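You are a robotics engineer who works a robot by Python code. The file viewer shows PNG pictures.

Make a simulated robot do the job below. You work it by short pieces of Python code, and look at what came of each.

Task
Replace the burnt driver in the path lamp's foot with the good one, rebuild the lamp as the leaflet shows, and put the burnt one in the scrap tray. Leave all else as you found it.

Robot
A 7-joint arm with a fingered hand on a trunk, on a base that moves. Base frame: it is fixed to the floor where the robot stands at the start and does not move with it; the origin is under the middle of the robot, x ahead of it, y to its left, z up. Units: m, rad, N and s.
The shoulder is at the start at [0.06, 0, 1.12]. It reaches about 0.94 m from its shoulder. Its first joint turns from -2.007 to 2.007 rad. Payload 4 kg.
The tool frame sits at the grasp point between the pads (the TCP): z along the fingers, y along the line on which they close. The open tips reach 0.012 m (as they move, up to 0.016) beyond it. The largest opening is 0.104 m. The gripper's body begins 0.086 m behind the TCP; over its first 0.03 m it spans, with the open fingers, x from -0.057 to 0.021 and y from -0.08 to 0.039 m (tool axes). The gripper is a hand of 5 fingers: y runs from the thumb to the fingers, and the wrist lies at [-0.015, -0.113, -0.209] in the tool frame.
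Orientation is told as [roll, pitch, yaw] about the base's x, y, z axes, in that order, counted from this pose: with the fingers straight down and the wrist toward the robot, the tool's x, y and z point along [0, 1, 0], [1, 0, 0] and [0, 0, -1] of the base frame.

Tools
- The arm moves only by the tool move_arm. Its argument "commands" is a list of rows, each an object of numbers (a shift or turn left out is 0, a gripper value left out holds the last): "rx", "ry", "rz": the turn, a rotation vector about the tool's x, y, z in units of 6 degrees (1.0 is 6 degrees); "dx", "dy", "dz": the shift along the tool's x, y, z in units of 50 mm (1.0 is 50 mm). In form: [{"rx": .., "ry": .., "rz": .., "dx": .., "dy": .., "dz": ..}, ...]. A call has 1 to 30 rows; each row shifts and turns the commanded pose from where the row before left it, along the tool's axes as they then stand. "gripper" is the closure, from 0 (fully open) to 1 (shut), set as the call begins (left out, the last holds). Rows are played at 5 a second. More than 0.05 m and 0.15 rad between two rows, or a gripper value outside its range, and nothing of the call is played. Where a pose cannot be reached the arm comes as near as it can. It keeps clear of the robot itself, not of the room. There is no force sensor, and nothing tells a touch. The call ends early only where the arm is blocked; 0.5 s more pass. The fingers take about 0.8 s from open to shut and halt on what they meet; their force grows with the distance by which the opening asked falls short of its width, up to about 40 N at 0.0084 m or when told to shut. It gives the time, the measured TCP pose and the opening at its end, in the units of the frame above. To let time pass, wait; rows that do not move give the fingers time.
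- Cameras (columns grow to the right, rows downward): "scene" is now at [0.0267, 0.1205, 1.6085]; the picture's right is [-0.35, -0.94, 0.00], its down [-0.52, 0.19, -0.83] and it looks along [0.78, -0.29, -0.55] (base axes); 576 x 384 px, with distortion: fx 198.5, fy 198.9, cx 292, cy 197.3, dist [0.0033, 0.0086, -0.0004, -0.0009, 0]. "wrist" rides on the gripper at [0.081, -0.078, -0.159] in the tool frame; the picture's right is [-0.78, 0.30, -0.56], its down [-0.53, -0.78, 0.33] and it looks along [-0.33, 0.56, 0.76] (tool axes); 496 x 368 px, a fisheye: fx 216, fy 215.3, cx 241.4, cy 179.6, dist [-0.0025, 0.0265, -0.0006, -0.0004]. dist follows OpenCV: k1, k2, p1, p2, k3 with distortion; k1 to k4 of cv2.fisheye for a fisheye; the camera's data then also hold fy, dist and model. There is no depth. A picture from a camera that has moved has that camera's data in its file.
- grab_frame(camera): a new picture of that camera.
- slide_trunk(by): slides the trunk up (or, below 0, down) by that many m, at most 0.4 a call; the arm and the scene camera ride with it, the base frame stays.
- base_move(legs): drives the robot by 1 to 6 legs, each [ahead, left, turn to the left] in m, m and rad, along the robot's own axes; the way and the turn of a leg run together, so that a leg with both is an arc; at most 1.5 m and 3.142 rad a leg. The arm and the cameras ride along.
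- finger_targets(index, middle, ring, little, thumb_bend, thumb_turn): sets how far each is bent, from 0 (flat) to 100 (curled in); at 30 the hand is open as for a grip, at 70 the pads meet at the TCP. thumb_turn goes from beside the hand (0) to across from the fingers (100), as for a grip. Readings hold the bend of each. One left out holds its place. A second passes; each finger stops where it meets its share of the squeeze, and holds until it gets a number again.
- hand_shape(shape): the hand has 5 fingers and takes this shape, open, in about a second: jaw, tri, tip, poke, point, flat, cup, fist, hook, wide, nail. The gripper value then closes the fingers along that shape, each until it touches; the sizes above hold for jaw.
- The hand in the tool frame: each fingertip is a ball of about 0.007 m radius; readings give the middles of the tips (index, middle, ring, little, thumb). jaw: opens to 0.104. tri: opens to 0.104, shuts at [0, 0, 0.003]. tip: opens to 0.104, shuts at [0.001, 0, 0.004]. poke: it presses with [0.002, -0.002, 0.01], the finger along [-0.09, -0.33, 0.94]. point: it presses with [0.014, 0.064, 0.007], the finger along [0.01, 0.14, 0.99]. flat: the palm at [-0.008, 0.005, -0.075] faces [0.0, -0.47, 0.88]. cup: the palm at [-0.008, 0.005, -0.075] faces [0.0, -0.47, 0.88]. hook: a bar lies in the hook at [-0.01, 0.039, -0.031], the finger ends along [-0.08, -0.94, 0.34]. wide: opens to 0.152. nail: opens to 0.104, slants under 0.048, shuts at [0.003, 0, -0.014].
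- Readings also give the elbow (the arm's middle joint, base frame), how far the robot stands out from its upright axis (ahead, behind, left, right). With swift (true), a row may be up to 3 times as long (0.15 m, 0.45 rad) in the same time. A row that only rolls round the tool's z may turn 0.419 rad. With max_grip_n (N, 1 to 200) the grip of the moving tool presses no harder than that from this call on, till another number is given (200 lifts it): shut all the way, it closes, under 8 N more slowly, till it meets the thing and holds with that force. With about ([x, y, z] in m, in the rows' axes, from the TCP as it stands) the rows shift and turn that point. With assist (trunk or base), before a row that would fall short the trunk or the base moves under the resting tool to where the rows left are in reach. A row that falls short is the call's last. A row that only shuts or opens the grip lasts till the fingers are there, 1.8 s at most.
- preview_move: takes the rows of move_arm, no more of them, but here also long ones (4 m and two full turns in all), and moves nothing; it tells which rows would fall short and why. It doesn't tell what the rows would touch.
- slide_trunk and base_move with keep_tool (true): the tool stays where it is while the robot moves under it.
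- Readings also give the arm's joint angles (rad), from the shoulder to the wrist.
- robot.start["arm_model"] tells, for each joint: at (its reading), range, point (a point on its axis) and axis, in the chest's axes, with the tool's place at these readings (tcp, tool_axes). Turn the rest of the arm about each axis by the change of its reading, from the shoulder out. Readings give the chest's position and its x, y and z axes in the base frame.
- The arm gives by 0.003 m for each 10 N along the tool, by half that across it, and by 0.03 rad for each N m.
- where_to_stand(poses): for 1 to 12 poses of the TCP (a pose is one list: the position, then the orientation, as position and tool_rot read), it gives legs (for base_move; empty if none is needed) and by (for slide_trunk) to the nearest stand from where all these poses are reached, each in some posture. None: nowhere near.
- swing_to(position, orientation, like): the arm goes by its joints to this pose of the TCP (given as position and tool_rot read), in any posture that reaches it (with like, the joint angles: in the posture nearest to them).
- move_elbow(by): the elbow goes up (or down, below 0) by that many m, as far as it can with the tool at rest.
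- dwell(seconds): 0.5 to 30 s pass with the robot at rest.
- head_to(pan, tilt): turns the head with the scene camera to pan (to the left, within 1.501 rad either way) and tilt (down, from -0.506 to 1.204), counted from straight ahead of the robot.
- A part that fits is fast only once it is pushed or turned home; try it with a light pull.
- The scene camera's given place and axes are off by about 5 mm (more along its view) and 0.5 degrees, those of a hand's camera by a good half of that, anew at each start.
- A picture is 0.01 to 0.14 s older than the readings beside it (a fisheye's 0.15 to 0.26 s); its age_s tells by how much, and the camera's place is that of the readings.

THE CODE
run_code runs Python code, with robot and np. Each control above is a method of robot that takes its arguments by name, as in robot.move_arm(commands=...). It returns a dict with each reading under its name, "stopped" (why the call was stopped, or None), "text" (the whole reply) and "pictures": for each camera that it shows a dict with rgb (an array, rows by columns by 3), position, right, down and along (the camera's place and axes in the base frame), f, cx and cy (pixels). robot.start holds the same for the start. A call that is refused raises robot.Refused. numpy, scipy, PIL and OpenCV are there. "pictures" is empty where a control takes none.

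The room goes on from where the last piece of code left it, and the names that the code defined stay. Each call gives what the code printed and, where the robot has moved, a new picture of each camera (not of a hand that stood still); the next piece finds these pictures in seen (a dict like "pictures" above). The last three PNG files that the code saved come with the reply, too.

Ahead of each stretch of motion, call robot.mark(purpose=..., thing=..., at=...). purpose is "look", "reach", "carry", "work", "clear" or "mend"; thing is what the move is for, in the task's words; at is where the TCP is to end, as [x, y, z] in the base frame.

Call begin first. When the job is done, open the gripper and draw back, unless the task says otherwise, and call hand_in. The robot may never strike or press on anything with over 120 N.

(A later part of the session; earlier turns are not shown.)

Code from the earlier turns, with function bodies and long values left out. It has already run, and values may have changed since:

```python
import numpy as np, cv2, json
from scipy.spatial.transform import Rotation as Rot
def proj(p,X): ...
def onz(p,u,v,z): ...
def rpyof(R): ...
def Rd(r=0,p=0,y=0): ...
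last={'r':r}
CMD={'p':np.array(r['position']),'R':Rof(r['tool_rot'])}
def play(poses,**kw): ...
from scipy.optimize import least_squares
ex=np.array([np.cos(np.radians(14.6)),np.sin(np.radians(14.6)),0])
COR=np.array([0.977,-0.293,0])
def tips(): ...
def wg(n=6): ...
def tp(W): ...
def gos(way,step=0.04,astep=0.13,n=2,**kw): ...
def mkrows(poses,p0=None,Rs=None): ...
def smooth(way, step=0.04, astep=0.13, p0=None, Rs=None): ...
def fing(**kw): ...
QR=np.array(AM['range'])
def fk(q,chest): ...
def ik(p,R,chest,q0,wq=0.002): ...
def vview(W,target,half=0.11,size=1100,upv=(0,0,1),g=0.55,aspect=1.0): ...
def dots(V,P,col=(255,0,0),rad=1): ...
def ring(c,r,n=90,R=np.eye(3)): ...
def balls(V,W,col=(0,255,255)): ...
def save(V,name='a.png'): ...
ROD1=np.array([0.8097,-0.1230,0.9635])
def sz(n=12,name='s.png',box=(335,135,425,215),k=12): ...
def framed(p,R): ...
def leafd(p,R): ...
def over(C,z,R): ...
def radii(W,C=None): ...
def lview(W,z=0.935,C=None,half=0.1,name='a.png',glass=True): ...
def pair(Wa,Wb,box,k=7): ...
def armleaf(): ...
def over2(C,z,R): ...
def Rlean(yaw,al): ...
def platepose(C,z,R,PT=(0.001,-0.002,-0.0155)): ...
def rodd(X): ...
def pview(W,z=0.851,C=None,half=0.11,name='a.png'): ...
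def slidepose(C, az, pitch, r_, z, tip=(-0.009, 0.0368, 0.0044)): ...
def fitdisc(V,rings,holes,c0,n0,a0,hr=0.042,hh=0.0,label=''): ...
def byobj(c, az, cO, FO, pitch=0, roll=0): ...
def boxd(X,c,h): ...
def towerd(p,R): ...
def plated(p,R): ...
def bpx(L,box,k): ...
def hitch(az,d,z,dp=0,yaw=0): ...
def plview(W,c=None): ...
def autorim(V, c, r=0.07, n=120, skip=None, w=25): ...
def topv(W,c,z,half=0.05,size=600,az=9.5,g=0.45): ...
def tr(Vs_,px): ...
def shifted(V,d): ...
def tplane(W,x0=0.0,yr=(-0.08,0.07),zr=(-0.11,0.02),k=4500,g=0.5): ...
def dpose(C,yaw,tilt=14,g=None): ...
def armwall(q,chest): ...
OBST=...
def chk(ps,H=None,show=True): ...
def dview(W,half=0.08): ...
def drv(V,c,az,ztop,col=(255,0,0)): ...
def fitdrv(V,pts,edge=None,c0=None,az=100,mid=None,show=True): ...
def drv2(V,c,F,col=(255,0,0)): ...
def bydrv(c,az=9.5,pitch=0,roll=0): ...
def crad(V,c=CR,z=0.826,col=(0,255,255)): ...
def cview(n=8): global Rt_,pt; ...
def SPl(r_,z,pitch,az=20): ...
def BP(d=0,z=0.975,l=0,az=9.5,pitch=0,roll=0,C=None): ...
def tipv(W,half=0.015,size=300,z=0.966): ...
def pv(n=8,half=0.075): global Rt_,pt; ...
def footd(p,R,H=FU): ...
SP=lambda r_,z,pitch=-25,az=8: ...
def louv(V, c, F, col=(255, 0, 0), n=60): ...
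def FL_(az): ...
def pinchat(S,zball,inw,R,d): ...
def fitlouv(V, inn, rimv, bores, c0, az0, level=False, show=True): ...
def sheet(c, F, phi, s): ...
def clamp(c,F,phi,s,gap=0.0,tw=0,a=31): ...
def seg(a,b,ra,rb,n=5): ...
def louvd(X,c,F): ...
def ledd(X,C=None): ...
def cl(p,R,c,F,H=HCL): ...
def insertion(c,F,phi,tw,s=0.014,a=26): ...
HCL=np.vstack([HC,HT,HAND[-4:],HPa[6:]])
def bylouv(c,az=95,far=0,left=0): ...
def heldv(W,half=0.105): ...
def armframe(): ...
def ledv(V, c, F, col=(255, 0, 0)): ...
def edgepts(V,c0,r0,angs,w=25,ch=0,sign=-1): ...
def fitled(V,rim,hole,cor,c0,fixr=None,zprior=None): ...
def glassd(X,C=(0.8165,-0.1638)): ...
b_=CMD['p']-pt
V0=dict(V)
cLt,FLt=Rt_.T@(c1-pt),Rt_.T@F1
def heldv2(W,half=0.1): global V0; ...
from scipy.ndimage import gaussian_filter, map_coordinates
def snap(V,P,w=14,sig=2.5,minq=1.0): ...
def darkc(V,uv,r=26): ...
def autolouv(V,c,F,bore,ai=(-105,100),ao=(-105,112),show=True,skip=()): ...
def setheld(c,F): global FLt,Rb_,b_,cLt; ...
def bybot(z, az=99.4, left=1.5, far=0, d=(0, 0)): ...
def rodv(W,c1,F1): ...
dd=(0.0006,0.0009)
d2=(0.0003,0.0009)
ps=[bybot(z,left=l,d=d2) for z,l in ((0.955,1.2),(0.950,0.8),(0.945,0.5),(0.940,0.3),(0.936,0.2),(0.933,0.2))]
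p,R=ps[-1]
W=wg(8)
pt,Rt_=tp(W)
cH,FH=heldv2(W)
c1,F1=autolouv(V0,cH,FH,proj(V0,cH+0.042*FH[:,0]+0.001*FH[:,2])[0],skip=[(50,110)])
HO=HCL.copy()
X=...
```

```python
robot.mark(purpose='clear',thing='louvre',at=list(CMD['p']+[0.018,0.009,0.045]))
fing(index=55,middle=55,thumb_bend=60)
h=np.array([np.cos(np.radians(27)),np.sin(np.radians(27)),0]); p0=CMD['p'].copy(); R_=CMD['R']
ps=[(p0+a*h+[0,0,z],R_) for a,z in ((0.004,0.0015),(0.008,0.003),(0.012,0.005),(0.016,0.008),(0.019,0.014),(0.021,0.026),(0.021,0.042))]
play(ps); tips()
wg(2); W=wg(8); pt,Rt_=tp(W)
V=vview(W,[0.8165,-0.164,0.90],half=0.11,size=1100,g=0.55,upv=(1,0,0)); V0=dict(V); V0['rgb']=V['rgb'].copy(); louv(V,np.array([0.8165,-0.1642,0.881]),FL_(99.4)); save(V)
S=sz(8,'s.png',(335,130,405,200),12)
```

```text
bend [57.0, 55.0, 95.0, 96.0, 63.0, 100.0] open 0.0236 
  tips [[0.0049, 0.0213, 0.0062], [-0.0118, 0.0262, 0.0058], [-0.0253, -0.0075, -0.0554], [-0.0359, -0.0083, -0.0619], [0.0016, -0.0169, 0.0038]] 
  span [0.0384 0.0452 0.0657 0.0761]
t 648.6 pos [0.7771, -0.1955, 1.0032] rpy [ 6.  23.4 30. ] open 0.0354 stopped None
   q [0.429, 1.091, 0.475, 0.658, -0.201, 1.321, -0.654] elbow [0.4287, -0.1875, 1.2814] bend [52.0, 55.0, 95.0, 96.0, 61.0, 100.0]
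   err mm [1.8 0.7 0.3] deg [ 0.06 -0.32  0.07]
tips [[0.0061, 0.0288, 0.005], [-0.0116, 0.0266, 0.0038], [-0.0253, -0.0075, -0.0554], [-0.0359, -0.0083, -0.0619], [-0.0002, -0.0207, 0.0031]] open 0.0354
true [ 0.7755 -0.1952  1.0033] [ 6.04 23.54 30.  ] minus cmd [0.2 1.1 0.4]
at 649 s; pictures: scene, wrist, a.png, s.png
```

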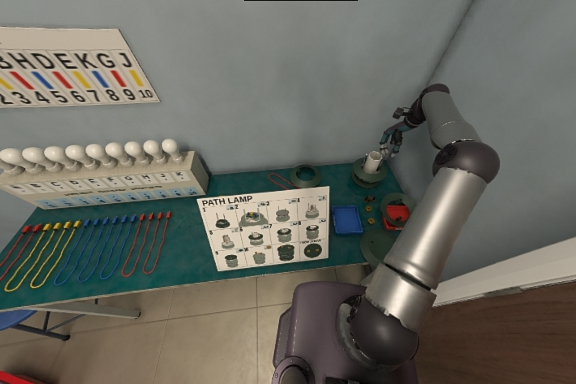

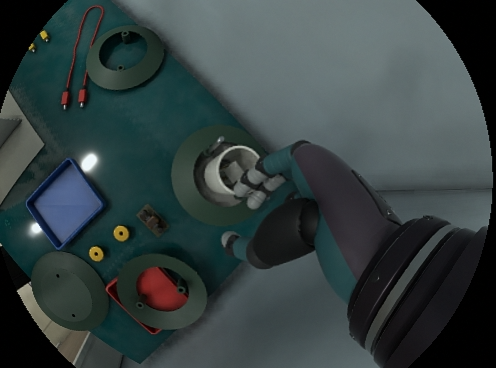

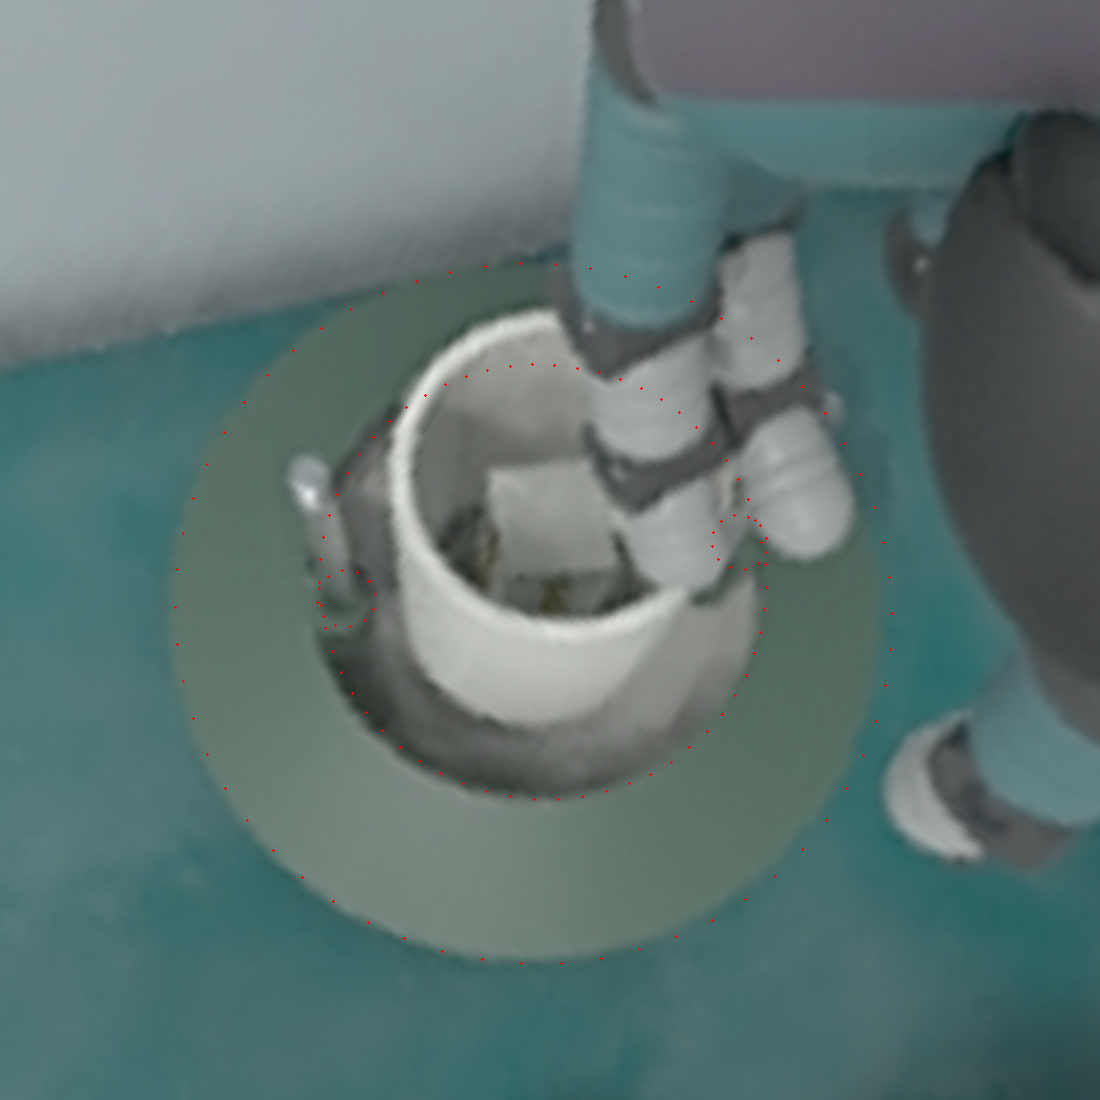

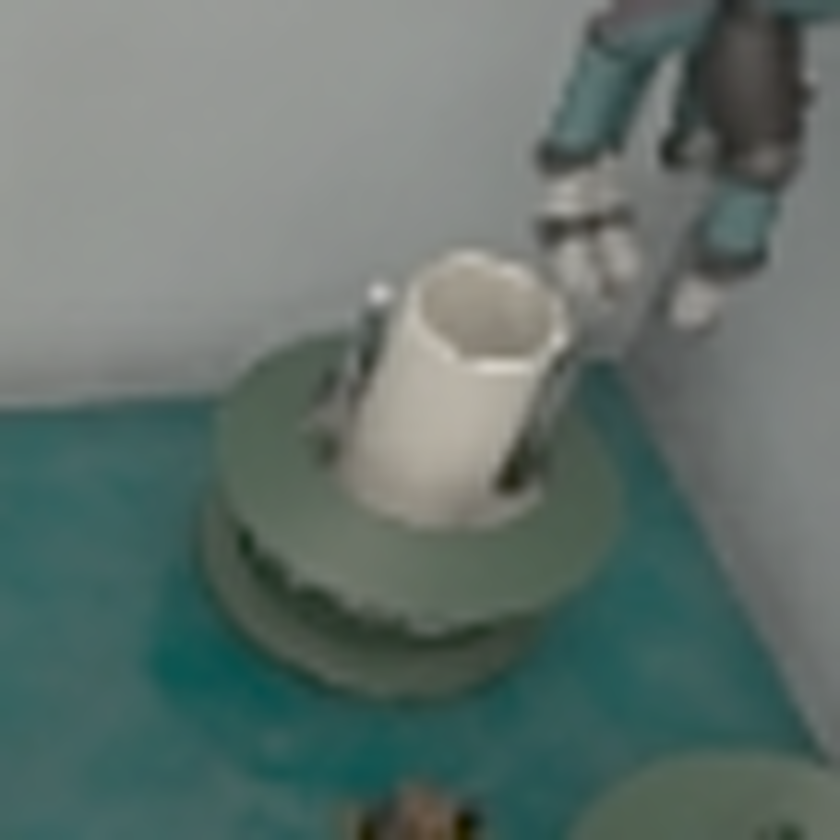

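```python
cL2=np.array([0.7725,0.143,0.8285]); FL2=FL_(64.5)
V=vview(W,cL2,half=0.1,size=900,g=0.55); louv(V,cL2,FL2); save(V)
r=last['r']; q0=np.array(r['joint angles']); ch=r['chest position']
for phi in (110,):
    wayI=insertion(cL2,FL2,phi,-6); print(wayI[0][0],np.degrees(rpyof(wayI[0][1])))
    way=[((0.765,-0.13,1.01),Rd(5,25,24)),((0.735,0.03,0.97),Rd(4,32,6)),(wayI[0][0]+[0.003,-0.012,0.035],wayI[0][1]),wayI[0]]
    ps=smooth(way,astep=0.11); chk(ps,HCL); print(min(leafd(p,R) for p,R in ps))
    print(robot.preview_move(commands=mkrows(ps+[w[:2] for w in wayI[1:]]))['text'][:200])
    q=q0
    for p,R in ps+[w[:2] for w in wayI[1:]]:
        q,e=ik(p,R,ch,q); print(p.round(3),q.round(2),armwall(q,ch),fk(q,ch)[2][3].round(3))
print(QR)
```

```text
[0.72271343 0.14592047 0.86918428] [ 3.37330577 37.58425163 -8.81486302]
11 {'plate': (0.134, 2), 'rods': (0.03, 1), 'foot': (0.143, 2), 'back': (0.037, 9), 'right': (0.1, 0), 'leaf': (0.192, 6), 'glass': (0.041, 0)}
0.173
every row is in reach
fingertips at the last pose, as now bent (base frame): [[0.725, 0.153, 0.81], [0.72, 0.137, 0.811], [0.726, 0.118, 0.878], [0.727, 0.107, 0.883], [0.686, 0.153, 0.841]]
[ 0.769 -0.157  1.009] [ 0.39  1.03  0.46  0.77 -0.21  1.26 -0.53] (np.float64(0.146), np.float64(0.304)) [ 0.425 -0.172  1.301]
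[ 0.763 -0.119  1.01 ] [ 0.33  0.98  0.43  0.86 -0.21  1.21 -0.4 ] (np.float64(0.187), np.float64(0.291)) [ 0.421 -0.154  1.316]
[ 0.756 -0.081  1.005] [ 0.27  0.95  0.41  0.92 -0.22  1.18 -0.26] (np.float64(0.228), np.float64(0.274)) [ 0.421 -0.135  1.325]
[ 0.748 -0.042  0.995] [ 0.2   0.93  0.38  0.97 -0.22  1.16 -0.12] (np.float64(0.268), np.float64(0.254)) [ 0.422 -0.115  1.329]
[ 0.74  -0.005  0.983] [ 0.13  0.93  0.35  1.   -0.23  1.14  0.02] (np.float64(0.307), np.float64(0.234)) [ 0.426 -0.095  1.328]
[0.735 0.031 0.97 ] [ 0.05  0.95  0.32  1.   -0.23  1.13  0.16] (np.float64(0.343), np.float64(0.214)) [ 0.432 -0.075  1.323]
[0.731 0.07  0.952] [-0.02  0.99  0.3   0.98 -0.23  1.14  0.29] (np.float64(0.368), np.float64(0.194)) [ 0.44  -0.053  1.312]
[0.728 0.108 0.929] [-0.1   1.05  0.28  0.93 -0.22  1.14  0.42] (np.float64(0.387), np.float64(0.172)) [ 0.449 -0.03   1.294]
[0.726 0.133 0.906] [-0.14  1.11  0.26  0.89 -0.2   1.15  0.53] (np.float64(0.4), np.float64(0.155)) [ 0.457 -0.015  1.277]
[0.724 0.142 0.887] [-0.16  1.14  0.26  0.89 -0.21  1.13  0.55] (np.float64(0.405), np.float64(0.143)) [ 0.461 -0.009  1.267]
[0.723 0.146 0.869] [-0.17  1.17  0.25  0.89 -0.21  1.1   0.55] (np.float64(0.407), np.float64(0.132)) [ 0.464 -0.005  1.258]
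[0.724 0.146 0.847] [-0.17  1.21  0.25  0.88 -0.21  1.07  0.55] (np.float64(0.408), np.float64(0.119)) [ 0.47  -0.004  1.245]
[0.723 0.146 0.839] [-0.17  1.22  0.25  0.88 -0.21  1.06  0.55] (np.float64(0.408), np.float64(0.115)) [ 0.471 -0.003  1.241]
[0.714 0.148 0.834] [-0.17  1.2   0.25  0.92 -0.22  1.02  0.56] (np.float64(0.409), np.float64(0.114)) [ 0.469 -0.003  1.245]
[0.702 0.15  0.83 ] [-0.18  1.18  0.25  0.99 -0.22  0.98  0.58] (np.float64(0.41), np.float64(0.112)) [ 0.466 -0.003  1.253]
[[-1.95477  1.95477]
 [-0.31416  2.70526]
 [-2.56563  2.56563]
 [ 0.03491  2.6529 ]
 [-2.86234  2.86234]
 [-2.00713  2.00713]
 [-3.00197  3.00197]]
at 649 s; pictures: scene, wrist, a.png
```

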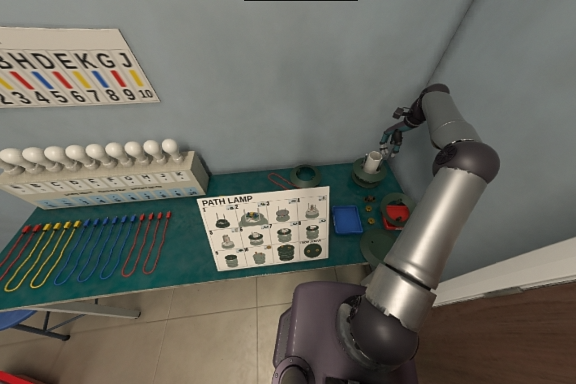

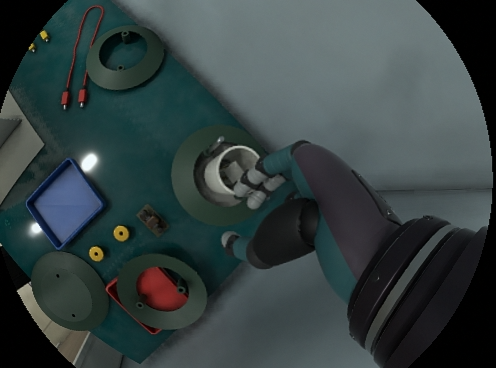

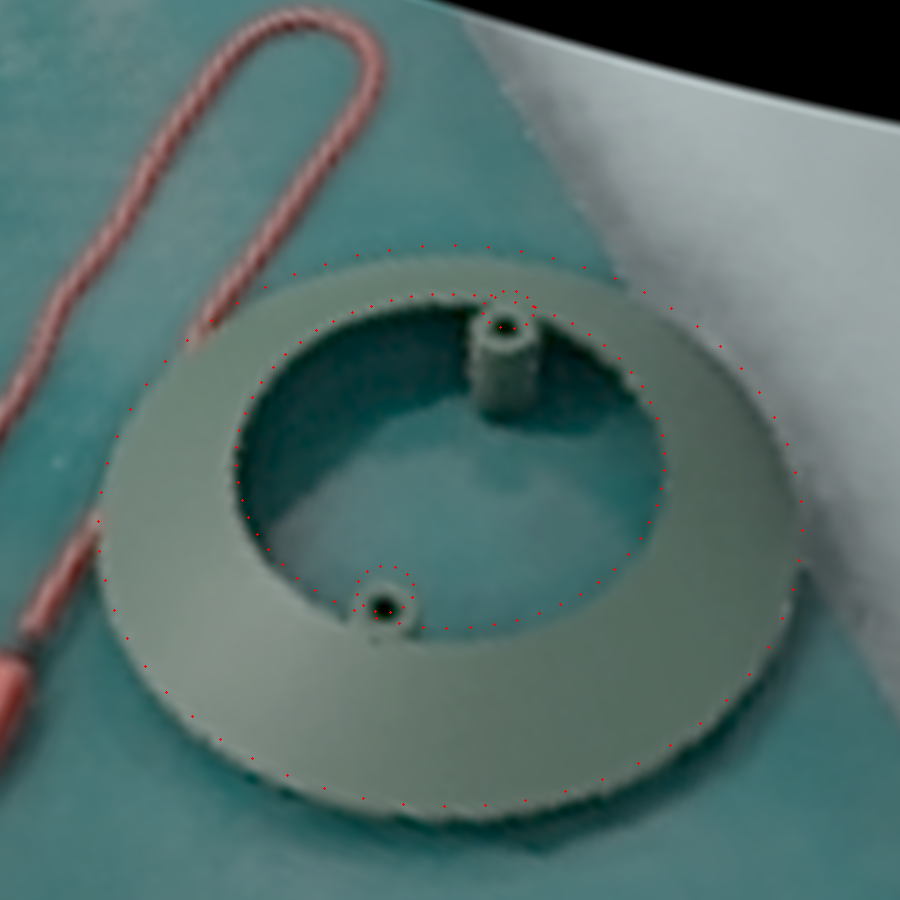

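```python
cL2=np.array([0.7718,0.1400,0.8285]); wayI=insertion(cL2,FL2,110,-6)
way=[((0.765,-0.13,1.01),Rd(5,25,24)),((0.735,0.03,0.97),Rd(4,32,6)),(wayI[0][0]+[0.003,-0.012,0.035],wayI[0][1]),wayI[0]]
ps=smooth(way,astep=0.11)
robot.mark(purpose='reach',thing='louvre',at=list(wayI[-1][0]))
play(ps+[ps[-1]],gripper=0.65,max_grip_n=20); tips()
wg(2); W=wg(8); WL2=W; pt,Rt_=tp(W); print(armleaf(),armframe())
V=vview(W,cL2+[-0.01,-0.005,0.0],half=0.09,size=1100,g=0.55,upv=(1,0,0)); V0=dict(V); V0['rgb']=V['rgb'].copy(); louv(V,cL2,FL2); balls(V,W); save(V)
```

```text
t 651.9 pos [0.7239, 0.1434, 0.8702] rpy [ 3.1 37.5 -9. ] open 0.0351 stopped None
   q [-0.164, 1.15, 0.251, 0.901, -0.208, 1.098, 0.553] elbow [0.4626, -0.0065, 1.258] bend [56.0, 56.0, 95.0, 96.0, 57.0, 100.0]
   err mm [1.9 0.5 1. ] deg [-0.24 -0.08 -0.01]
tips [[0.0078, 0.0252, 0.0038], [-0.0091, 0.0255, 0.0034], [-0.0253, -0.0075, -0.0554], [-0.0359, -0.0083, -0.0619], [0.0, -0.0263, 0.0028]] open 0.0351
true [0.722 0.144 0.871] [ 3.17 37.55 -8.98] minus cmd [-0.   1.1  1.8]
0.135 (np.float64(0.322), np.float64(0.406))
at 652 s; pictures: scene, wrist, a.png
```

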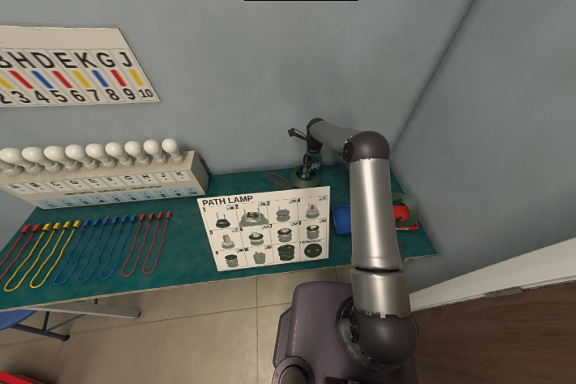

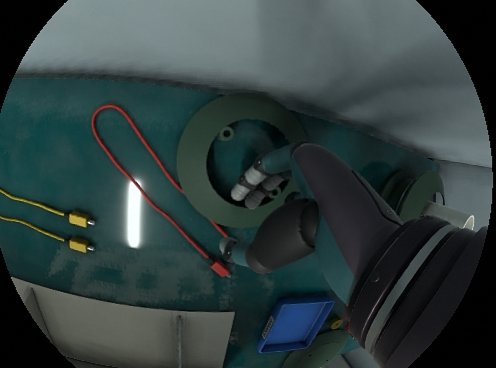

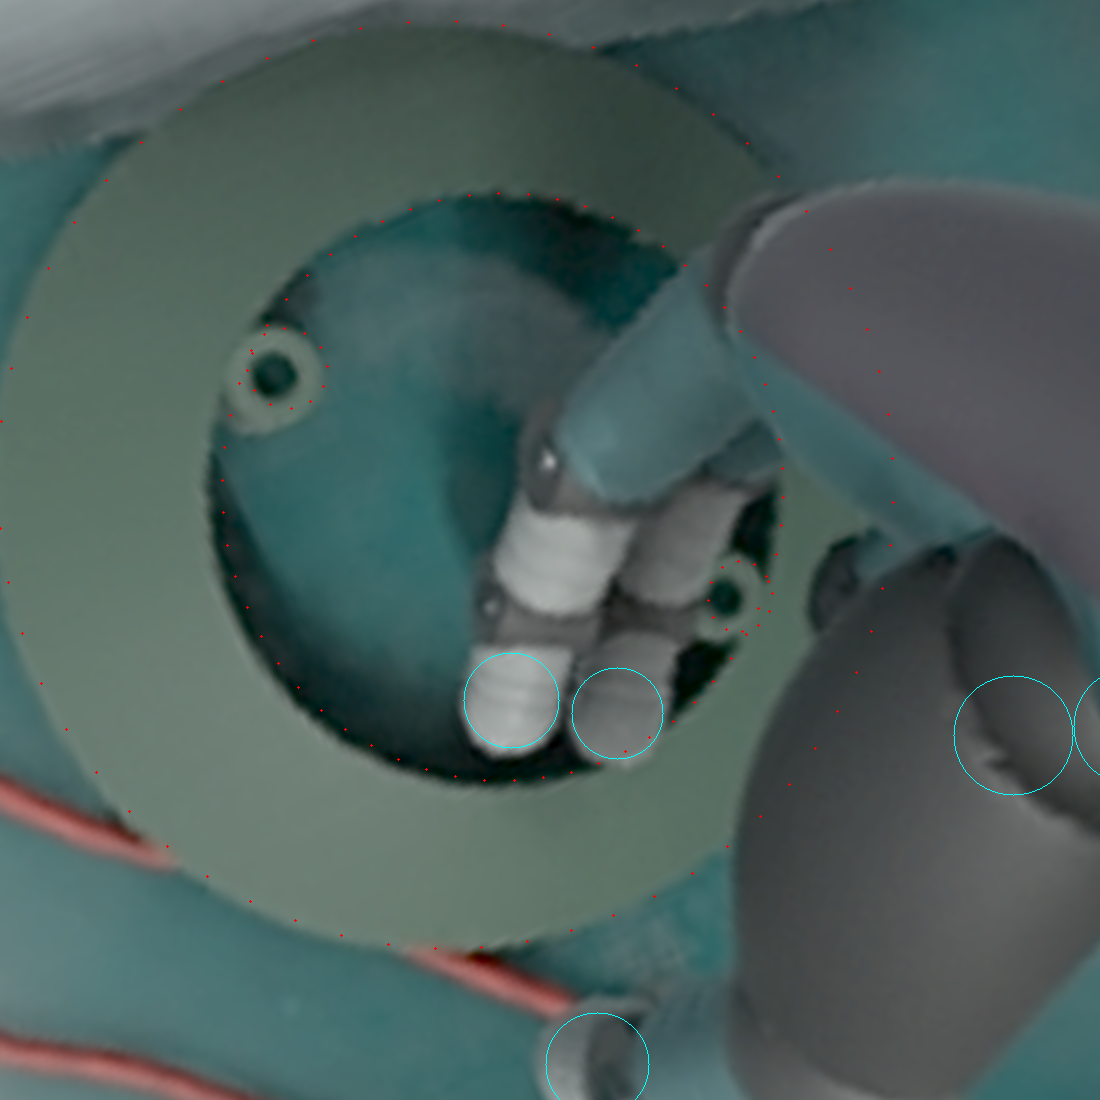

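```python
inn=[(207,490),(215,410),(290,285),(350,232),(420,200),(500,191),(590,207),(660,245),(778,500),(715,685),(580,772),(490,786),(400,768),(310,712),(245,630),(215,550)]
rimv=[(140,138),(230,78),(330,40),(430,28),(540,36),(630,62),(720,120),(720,858),(620,918),(520,948),(420,953),(300,932),(180,866),(110,805),(40,700),(5,600),(10,345),(60,232)]
cA,FA=fitlouv(V0,inn,rimv,[(1,274,376),(-1,726,598)],cL2,64.5)
cA,FA=fitlouv(V0,inn,rimv,[(1,274,376),(-1,726,598)],cL2,64.5,level=True)
b_=CMD['p']-pt; cA[2]=0.8298
way=[(p+b_,R,s) for p,R,s in insertion(cA,FA,110,-6)]
ps=smooth(way[1:]); print([cl(p-b_,R,cA,FA)[0] for p,R in ps],way[0][0]-CMD['p'])
play(ps+[ps[-1]]); tips()
wg(2); W1=wg(4); pt,Rt_=tp(W1); print(armleaf())
X=pt+np.array(last['r']['fingertips'])@Rt_.T; print(louvd(X,cA,FA).round(4),np.linalg.norm(X[:,:2]-cA[:2],axis=1).round(4),X[:,2].round(4))
V=vview(W1,cA+[-0.015,-0.005,0.0],half=0.09,size=900,g=0.55,upv=(1,0,0)); louv(V,cA,FA); balls(V,W1); save(V)
```

```text
louvre c [0.7712 0.1414 0.8277] az 64.9 left-down 1.1 far-down -0.3 rms 2.5 sleeves [0.7891 0.1794 0.827 ] [0.7534 0.1034 0.8285]
louvre c [0.7712 0.1412 0.8278] az 64.9 left-down 0.0 far-down 0.0 rms 2.9 sleeves [0.7889 0.1793 0.8278] [0.7534 0.1032 0.8278]
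[np.float64(0.0117), np.float64(0.0065), np.float64(0.0041), np.float64(0.0039), np.float64(0.0047), np.float64(0.0041), np.float64(0.0034), np.float64(0.0029), np.float64(0.0022), np.float64(0.0012)] [-0.00064012 -0.00026634 -0.00050205]
t 654.4 pos [0.7018, 0.1461, 0.8295] rpy [ 3.  37.5 -8.5] open 0.0351 stopped None
   q [-0.157, 1.171, 0.272, 1.005, -0.248, 0.984, 0.585] elbow [0.4619, -0.0093, 1.2518] bend [56.0, 56.0, 95.0, 96.0, 57.0, 100.0]
   err mm [ 0.8 -0.8  0.1] deg [-0.32 -0.01  0.07]
tips [[0.0078, 0.0252, 0.0038], [-0.0091, 0.0255, 0.0034], [-0.0253, -0.0075, -0.0554], [-0.0359, -0.0083, -0.0619], [0.0, -0.0263, 0.0028]] open 0.0351
true [0.7011 0.1472 0.8306] [ 2.97 37.57 -8.61] minus cmd [0.1 0.3 1.2]
0.115
[0.0117 0.0115 0.0485 0.0545 0.0329] [0.0523 0.054  0.0542 0.0593 0.0928] [0.8125 0.812  0.878  0.8832 0.8444]
at 654 s; pictures: scene, wrist, a.png
```

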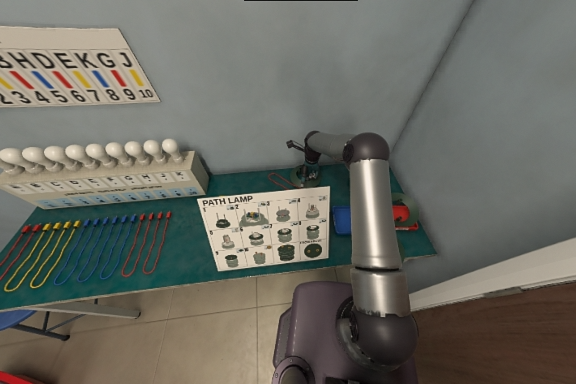

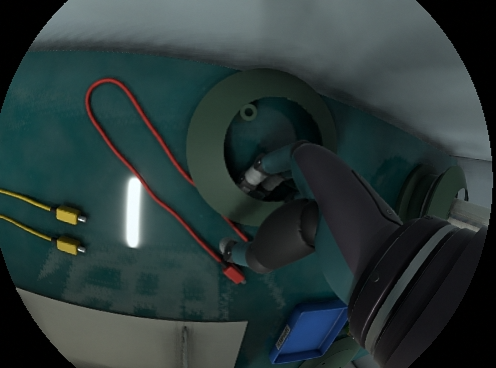

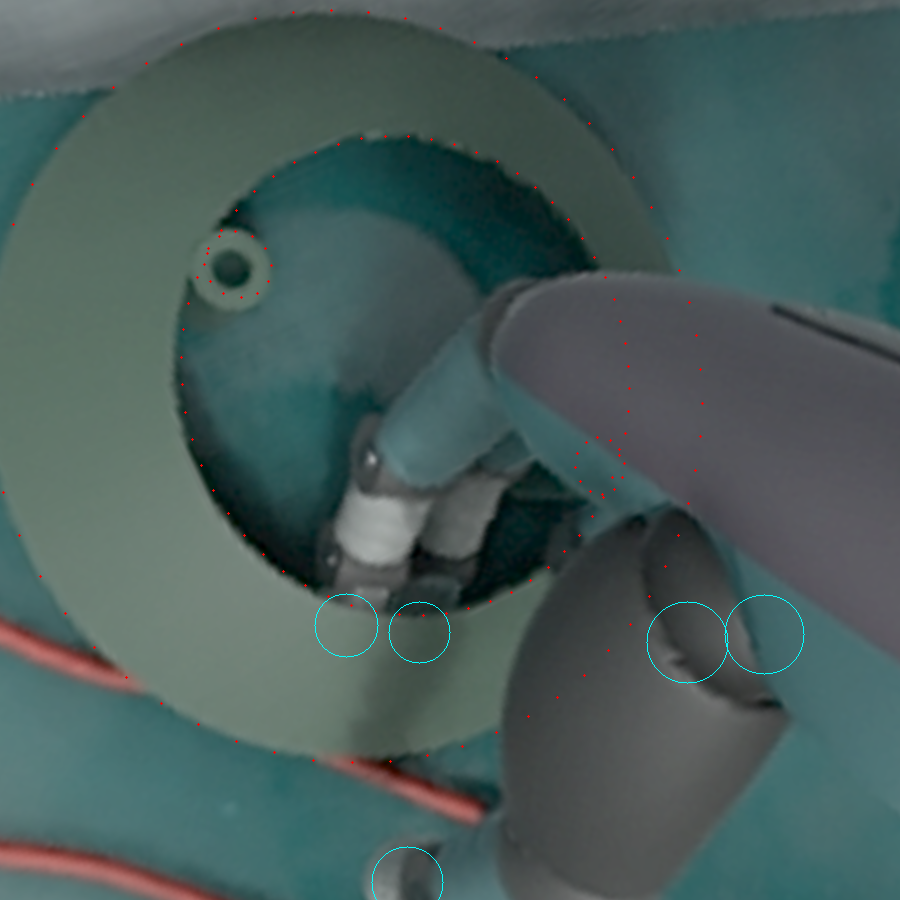

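```python
print((COR-cA)@ex)
fing(thumb_bend=77,thumb_turn=100)
fing(index=66,middle=60,thumb_bend=79)
robot.mark(purpose='carry',thing='louvre',at=list(bylouv([0.8165,-0.1638,0.96],99.5)[0]))
gos([(CMD['p']+[-0.001,0,0.02],None,0.005),(CMD['p']+[-0.008,-0.008,0.055],None,0.012)],n=1); tips()
wg(2); W=wg(8); pt,Rt_=tp(W)
cH=cA+[-0.008,-0.008,0.043]
V=vview(W,cH+[-0.012,-0.005,-0.005],half=0.1,size=1100,g=0.55,upv=tuple(-FA[:,1])); V0=dict(V); V0['rgb']=V['rgb'].copy(); louv(V,cH,FA); balls(V,W); save(V)
```

```text
0.08973970843377936
bend [56.0, 56.0, 95.0, 96.0, 77.0, 100.0] open 0.0068 
  tips [[0.0078, 0.0252, 0.0038], [-0.0091, 0.0255, 0.0034], [-0.0253, -0.0075, -0.0554], [-0.0359, -0.0083, -0.0619], [0.0024, 0.0053, -0.0018]] 
  span [0.0214 0.0238 0.0617 0.0726]
bend [59.0, 60.0, 95.0, 96.0, 75.0, 100.0] open 0.0001 
  tips [[0.0061, 0.0193, 0.0063], [-0.0106, 0.02, 0.0041], [-0.0253, -0.0075, -0.0554], [-0.0359, -0.0083, -0.0619], [0.0026, 0.0069, -0.0047]] 
  span [0.0169 0.0206 0.0596 0.0706]
t 658.8 pos [0.6934, 0.1387, 0.8856] rpy [ 3.  37.7 -8.5] open 0.0 stopped None
   q [-0.136, 1.047, 0.279, 1.073, -0.229, 1.042, 0.578] elbow [0.4462, -0.0176, 1.2938] bend [57.0, 58.0, 95.0, 96.0, 74.0, 100.0]
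   err mm [ 0.4 -0.2  1.2] deg [-0.25  0.15  0.04]
tips [[0.0053, 0.0208, 0.0059], [-0.0109, 0.0206, 0.0055], [-0.0253, -0.0075, -0.0554], [-0.0359, -0.0083, -0.0619], [0.0049, 0.009, -0.0022]] open 0.0
true [0.6931 0.1401 0.8858] [ 3.04 37.83 -8.6 ] minus cmd [0.1 1.2 1.4]
at 659 s; pictures: scene, wrist, a.png
```

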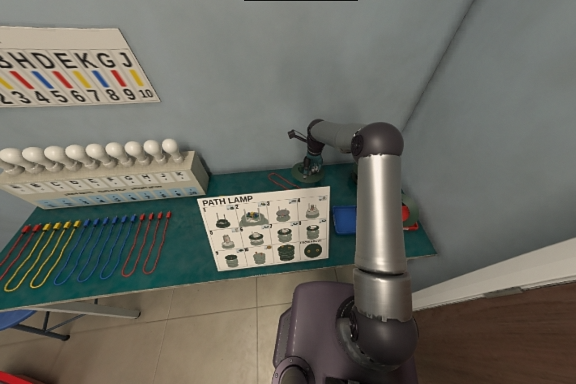

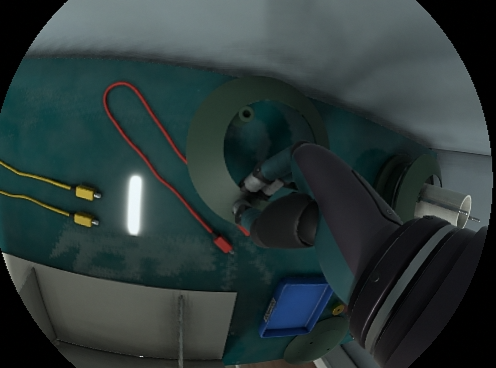

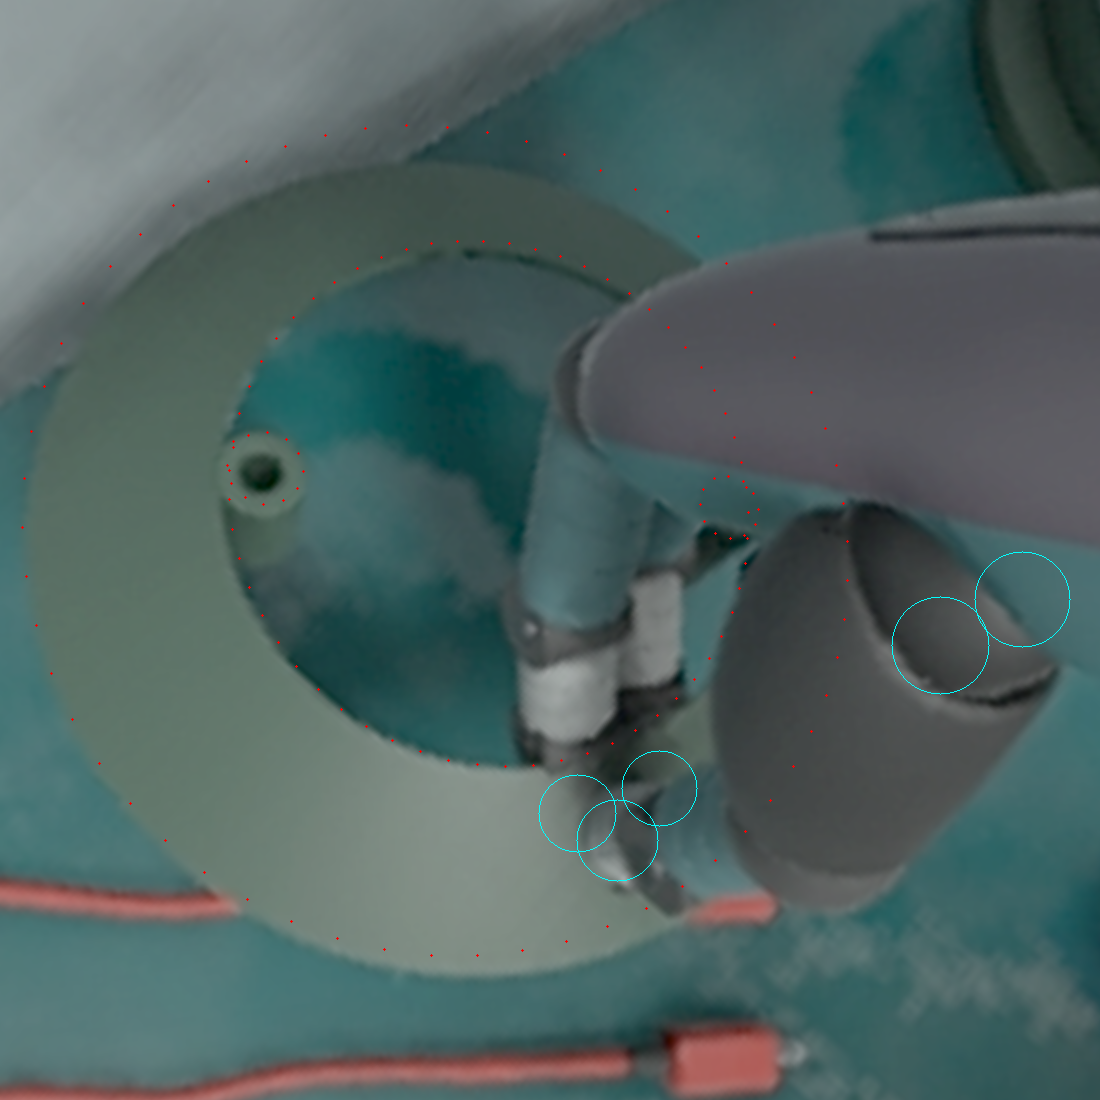

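```python
inn=[(240,400),(275,335),(350,277),(430,254),(500,255),(570,272),(620,298),(520,768),(440,757),(370,727),(300,672),(250,605),(700,690)]
rimv=[(24,550),(40,440),(85,335),(170,245),(280,185),(410,162),(540,180),(640,222),(690,258),(680,917),(580,960),(470,977),(350,958),(240,910),(130,815),(55,690)]
c1,F1=fitlouv(V0,inn,rimv,[(1,262,472)],cH,64.5)
setheld(c1,F1)
a0=np.degrees(np.arctan2(F1[1,0],F1[0,0]))
p,R=bylouv([0.8165,-0.1638,0.965],99.5); print(np.degrees(rpyof(R)),chk([(p,R)],HCL,False))
way=[bylouv([0.762,0.115,0.905],a0+3,4,0)+(0.015,),bylouv([0.772,0.04,0.975],78,1)+(0.028,),bylouv([0.79,-0.045,1.016],90)+(0.03,),bylouv([0.81,-0.135,1.016],98)+(0.026,),bylouv([0.8155,-0.1635,1.002],99.4,0,1.5)+(0.012,)]
ps=smooth(way,astep=0.07); chk(ps,HCL); print(min(leafd(p,R) for p,R in ps),robot.preview_move(commands=mkrows(ps))['text'][:60])
for p,R in ps:
    c=p+R@cLt; print(c.round(3),round((COR-c)@ex-0.08,3),round(np.hypot(*(c[:2]-ROD1[:2]))-0.083,3))
```

```text
louvre c [0.7633 0.1334 0.8733] az 64.9 left-down 2.7 far-down 7.6 rms 1.5 sleeves [0.7811 0.1714 0.8713] [0.7455 0.0954 0.8753]
[ 3.56311018 29.75390682 26.46822924] {'plate': (0.094, 0), 'rods': (0.018, 0), 'foot': (0.101, 0), 'back': (0.108, 0), 'right': (0.075, 0), 'leaf': (0.251, 0), 'glass': (0.01, 0)}
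17 {'plate': (0.132, 16), 'rods': (0.041, 16), 'foot': (0.139, 16), 'back': (0.078, 0), 'right': (0.082, 16), 'leaf': (0.149, 3), 'glass': (0.043, 16)}
0.139 every row is in reach
fingertips at the last pose, as now be
[0.762 0.128 0.885] 0.022 0.172
[0.762 0.119 0.899] 0.024 0.164
[0.762 0.108 0.915] 0.027 0.153
[0.764 0.091 0.933] 0.029 0.136
[0.767 0.071 0.951] 0.031 0.115
[0.771 0.049 0.969] 0.034 0.093
[0.774 0.028 0.983] 0.035 0.072
[0.779 0.005 0.998] 0.037 0.049
[ 0.784 -0.019  1.01 ] 0.037 0.024
[ 0.789 -0.042  1.016] 0.038 0.001
[ 0.795 -0.066  1.016] 0.039 -0.024
[ 0.801 -0.092  1.016] 0.04 -0.051
[ 0.806 -0.115  1.016] 0.041 -0.074
[ 0.81  -0.133  1.016] 0.042 -0.073
[ 0.812 -0.146  1.014] 0.042 -0.06
[ 0.814 -0.157  1.009] 0.043 -0.049
[ 0.816 -0.163  1.002] 0.044 -0.042
at 659 s; pictures: scene, wrist
```

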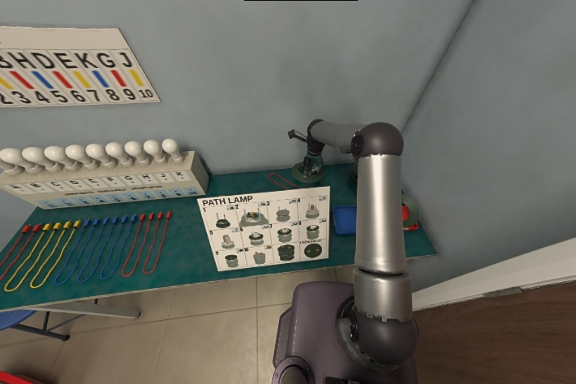

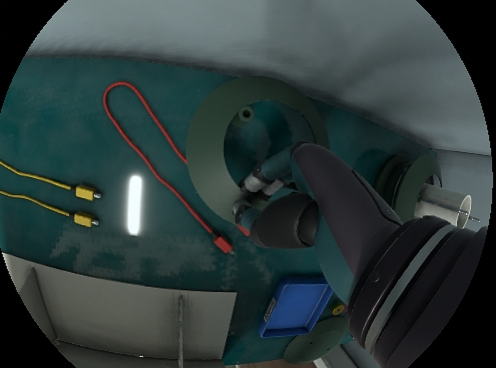

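```python
play(ps+[ps[-1]]); tips()
wg(2); W=wg(8); pt,Rt_=tp(W); cH,FH=heldv2(W)
c1,F1=autolouv(V0,cH,FH,proj(V0,cH+0.042*FH[:,0]+0.001*FH[:,2])[0],skip=[(50,110)]); rodv(W,c1,F1)
```

```text
t 663.4 pos [0.7536, -0.1994, 1.0066] rpy [ 1.8 30.3 25.7] open 0.0001 stopped None
   q [0.401, 1.031, 0.426, 0.744, -0.279, 1.333, -0.56] elbow [0.4237, -0.1763, 1.2973] bend [57.0, 58.0, 95.0, 96.0, 74.0, 100.0]
   err mm [ 0.5 -1.   1.5] deg [-0.11  0.09  0.16]
tips [[0.0053, 0.0208, 0.0059], [-0.0109, 0.0206, 0.0055], [-0.0253, -0.0075, -0.0554], [-0.0359, -0.0083, -0.0619], [0.0049, 0.009, -0.0022]] open 0.0001
true [ 0.7533 -0.2001  1.007 ] [ 1.88 30.33 25.59] minus cmd [ 0.2 -1.7  1.9]
held [ 0.8156 -0.1651  1.0037]
louvre c [ 0.8149 -0.1645  1.0018] az 99.3 left-down 2.8 far-down 0.3 rms 1.5 sleeves [ 0.8082 -0.1231  0.9998] [ 0.8217 -0.2059  1.0038]
  bottoms [array([ 0.8082, -0.1244,  0.9733]), array([ 0.8218, -0.2072,  0.9774])]
at 663 s; pictures: scene, wrist, a.png, b.png
```

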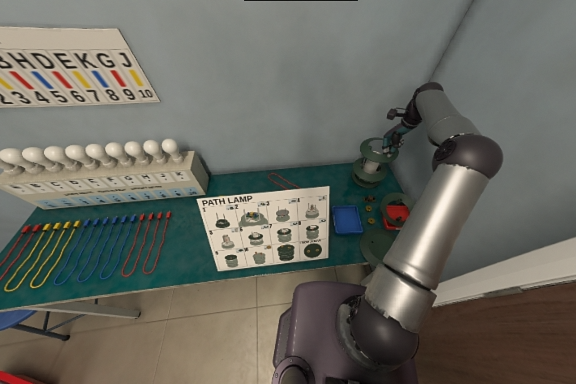

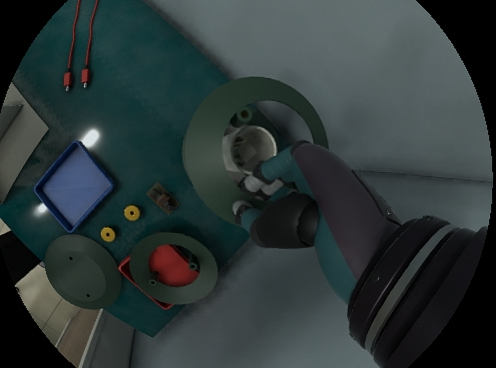

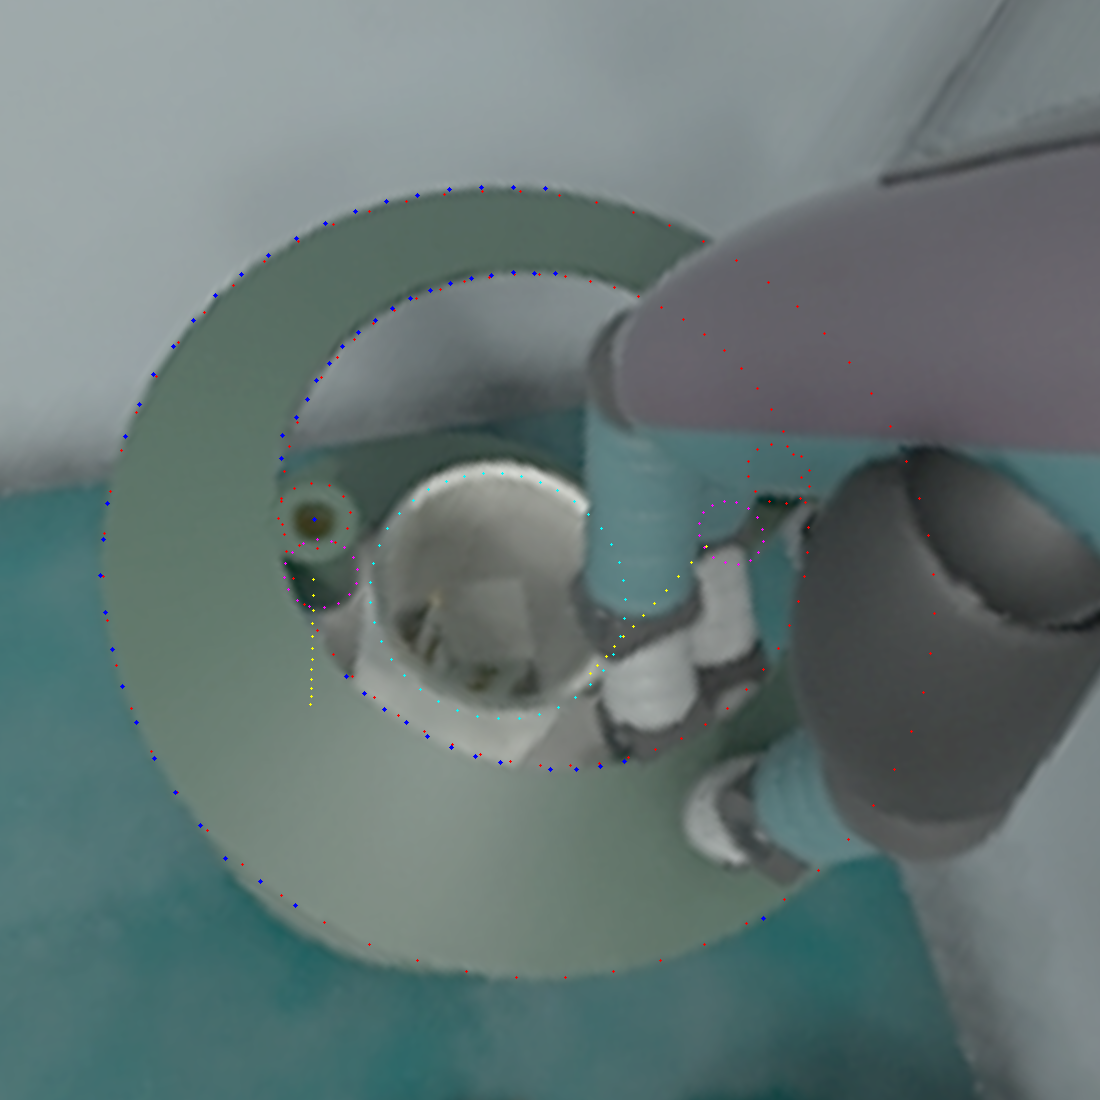

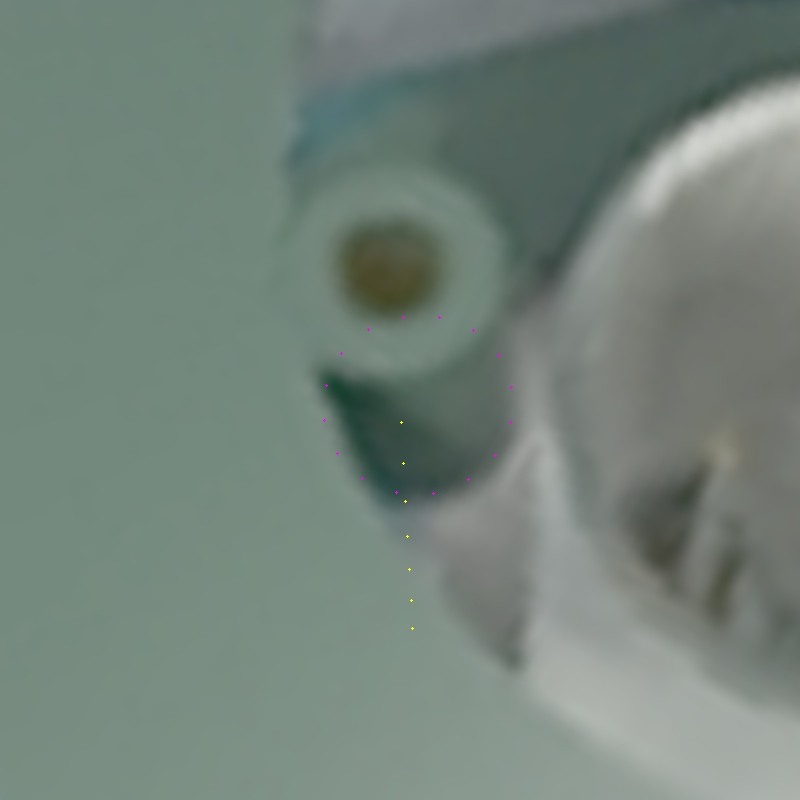

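```python
def fitglass(V,c0=(0.8175,-0.1638),rng_=(-20,200),z=0.946,show=True):
    c=np.array([c0[0],c0[1],z]); th=np.linspace(0,360,72,endpoint=False)
    g=gaussian_filter(V['rgb'].astype(float).mean(2),2.0)
    for w in (16,8):
        uv=proj(V,ring(c,0.0276,72)); t=np.roll(uv,-1,0)-np.roll(uv,1,0); t/=np.linalg.norm(t,axis=1)[:,None]; n=np.c_[t[:,1],-t[:,0]]; s=np.arange(-w,w+.1,.5); P=[]
        for a,b,t_ in zip(uv,n,th):
            if (t_-rng_[0])%360>rng_[1]-rng_[0]: continue
            f=lambda k: map_coordinates(g,[(a+(s[:,None]+k)*b)[:,1],(a+(s[:,None]+k)*b)[:,0]],order=1)
            v=f(0)-np.maximum(f(12),f(-12)); i=np.argmax(v)
            if v[i]>4: P.append(a+s[i]*b)
        X=np.array([onz(V,u,v,z) for u,v in P]); so=least_squares(lambda x:np.r_[np.hypot(X[:,0]-x[0],X[:,1]-x[1])-x[2]],[c[0],c[1],0.0276],loss='soft_l1',f_scale=0.0003); c[:2]=so.x[:2]
    if show: print('glass',so.x.round(4),len(P))
    return c,np.array(P)
cg,P=fitglass(V0)
U=dict(V0); U['rgb']=V0['rgb'].copy(); dots(U,ring(cg,0.029,40),(0,255,255)); dots(U,ring([0.8165,-0.1642,0.881-0.0159],0.0801,90),(255,255,0)); dots(U,ring([0.8165,-0.1642,0.881],0.0482,90),(255,255,0))
for u,v in P: cv2.circle(U['rgb'],(int(u),int(v)),2,(255,0,0),-1)
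save(U)
Vs=vview(WL2,[0.8165,-0.164,0.90],half=0.1,size=800); dots(Vs,ring([0.8165,-0.1638,0.946],0.029,40),(0,255,255)); save(Vs,'b.png')
S=sz(8,'s.png',(335,130,405,200),12)
```

```text
glass [ 0.816 -0.166  0.029] 25
at 663 s; pictures: a.png, b.png, s.png
```

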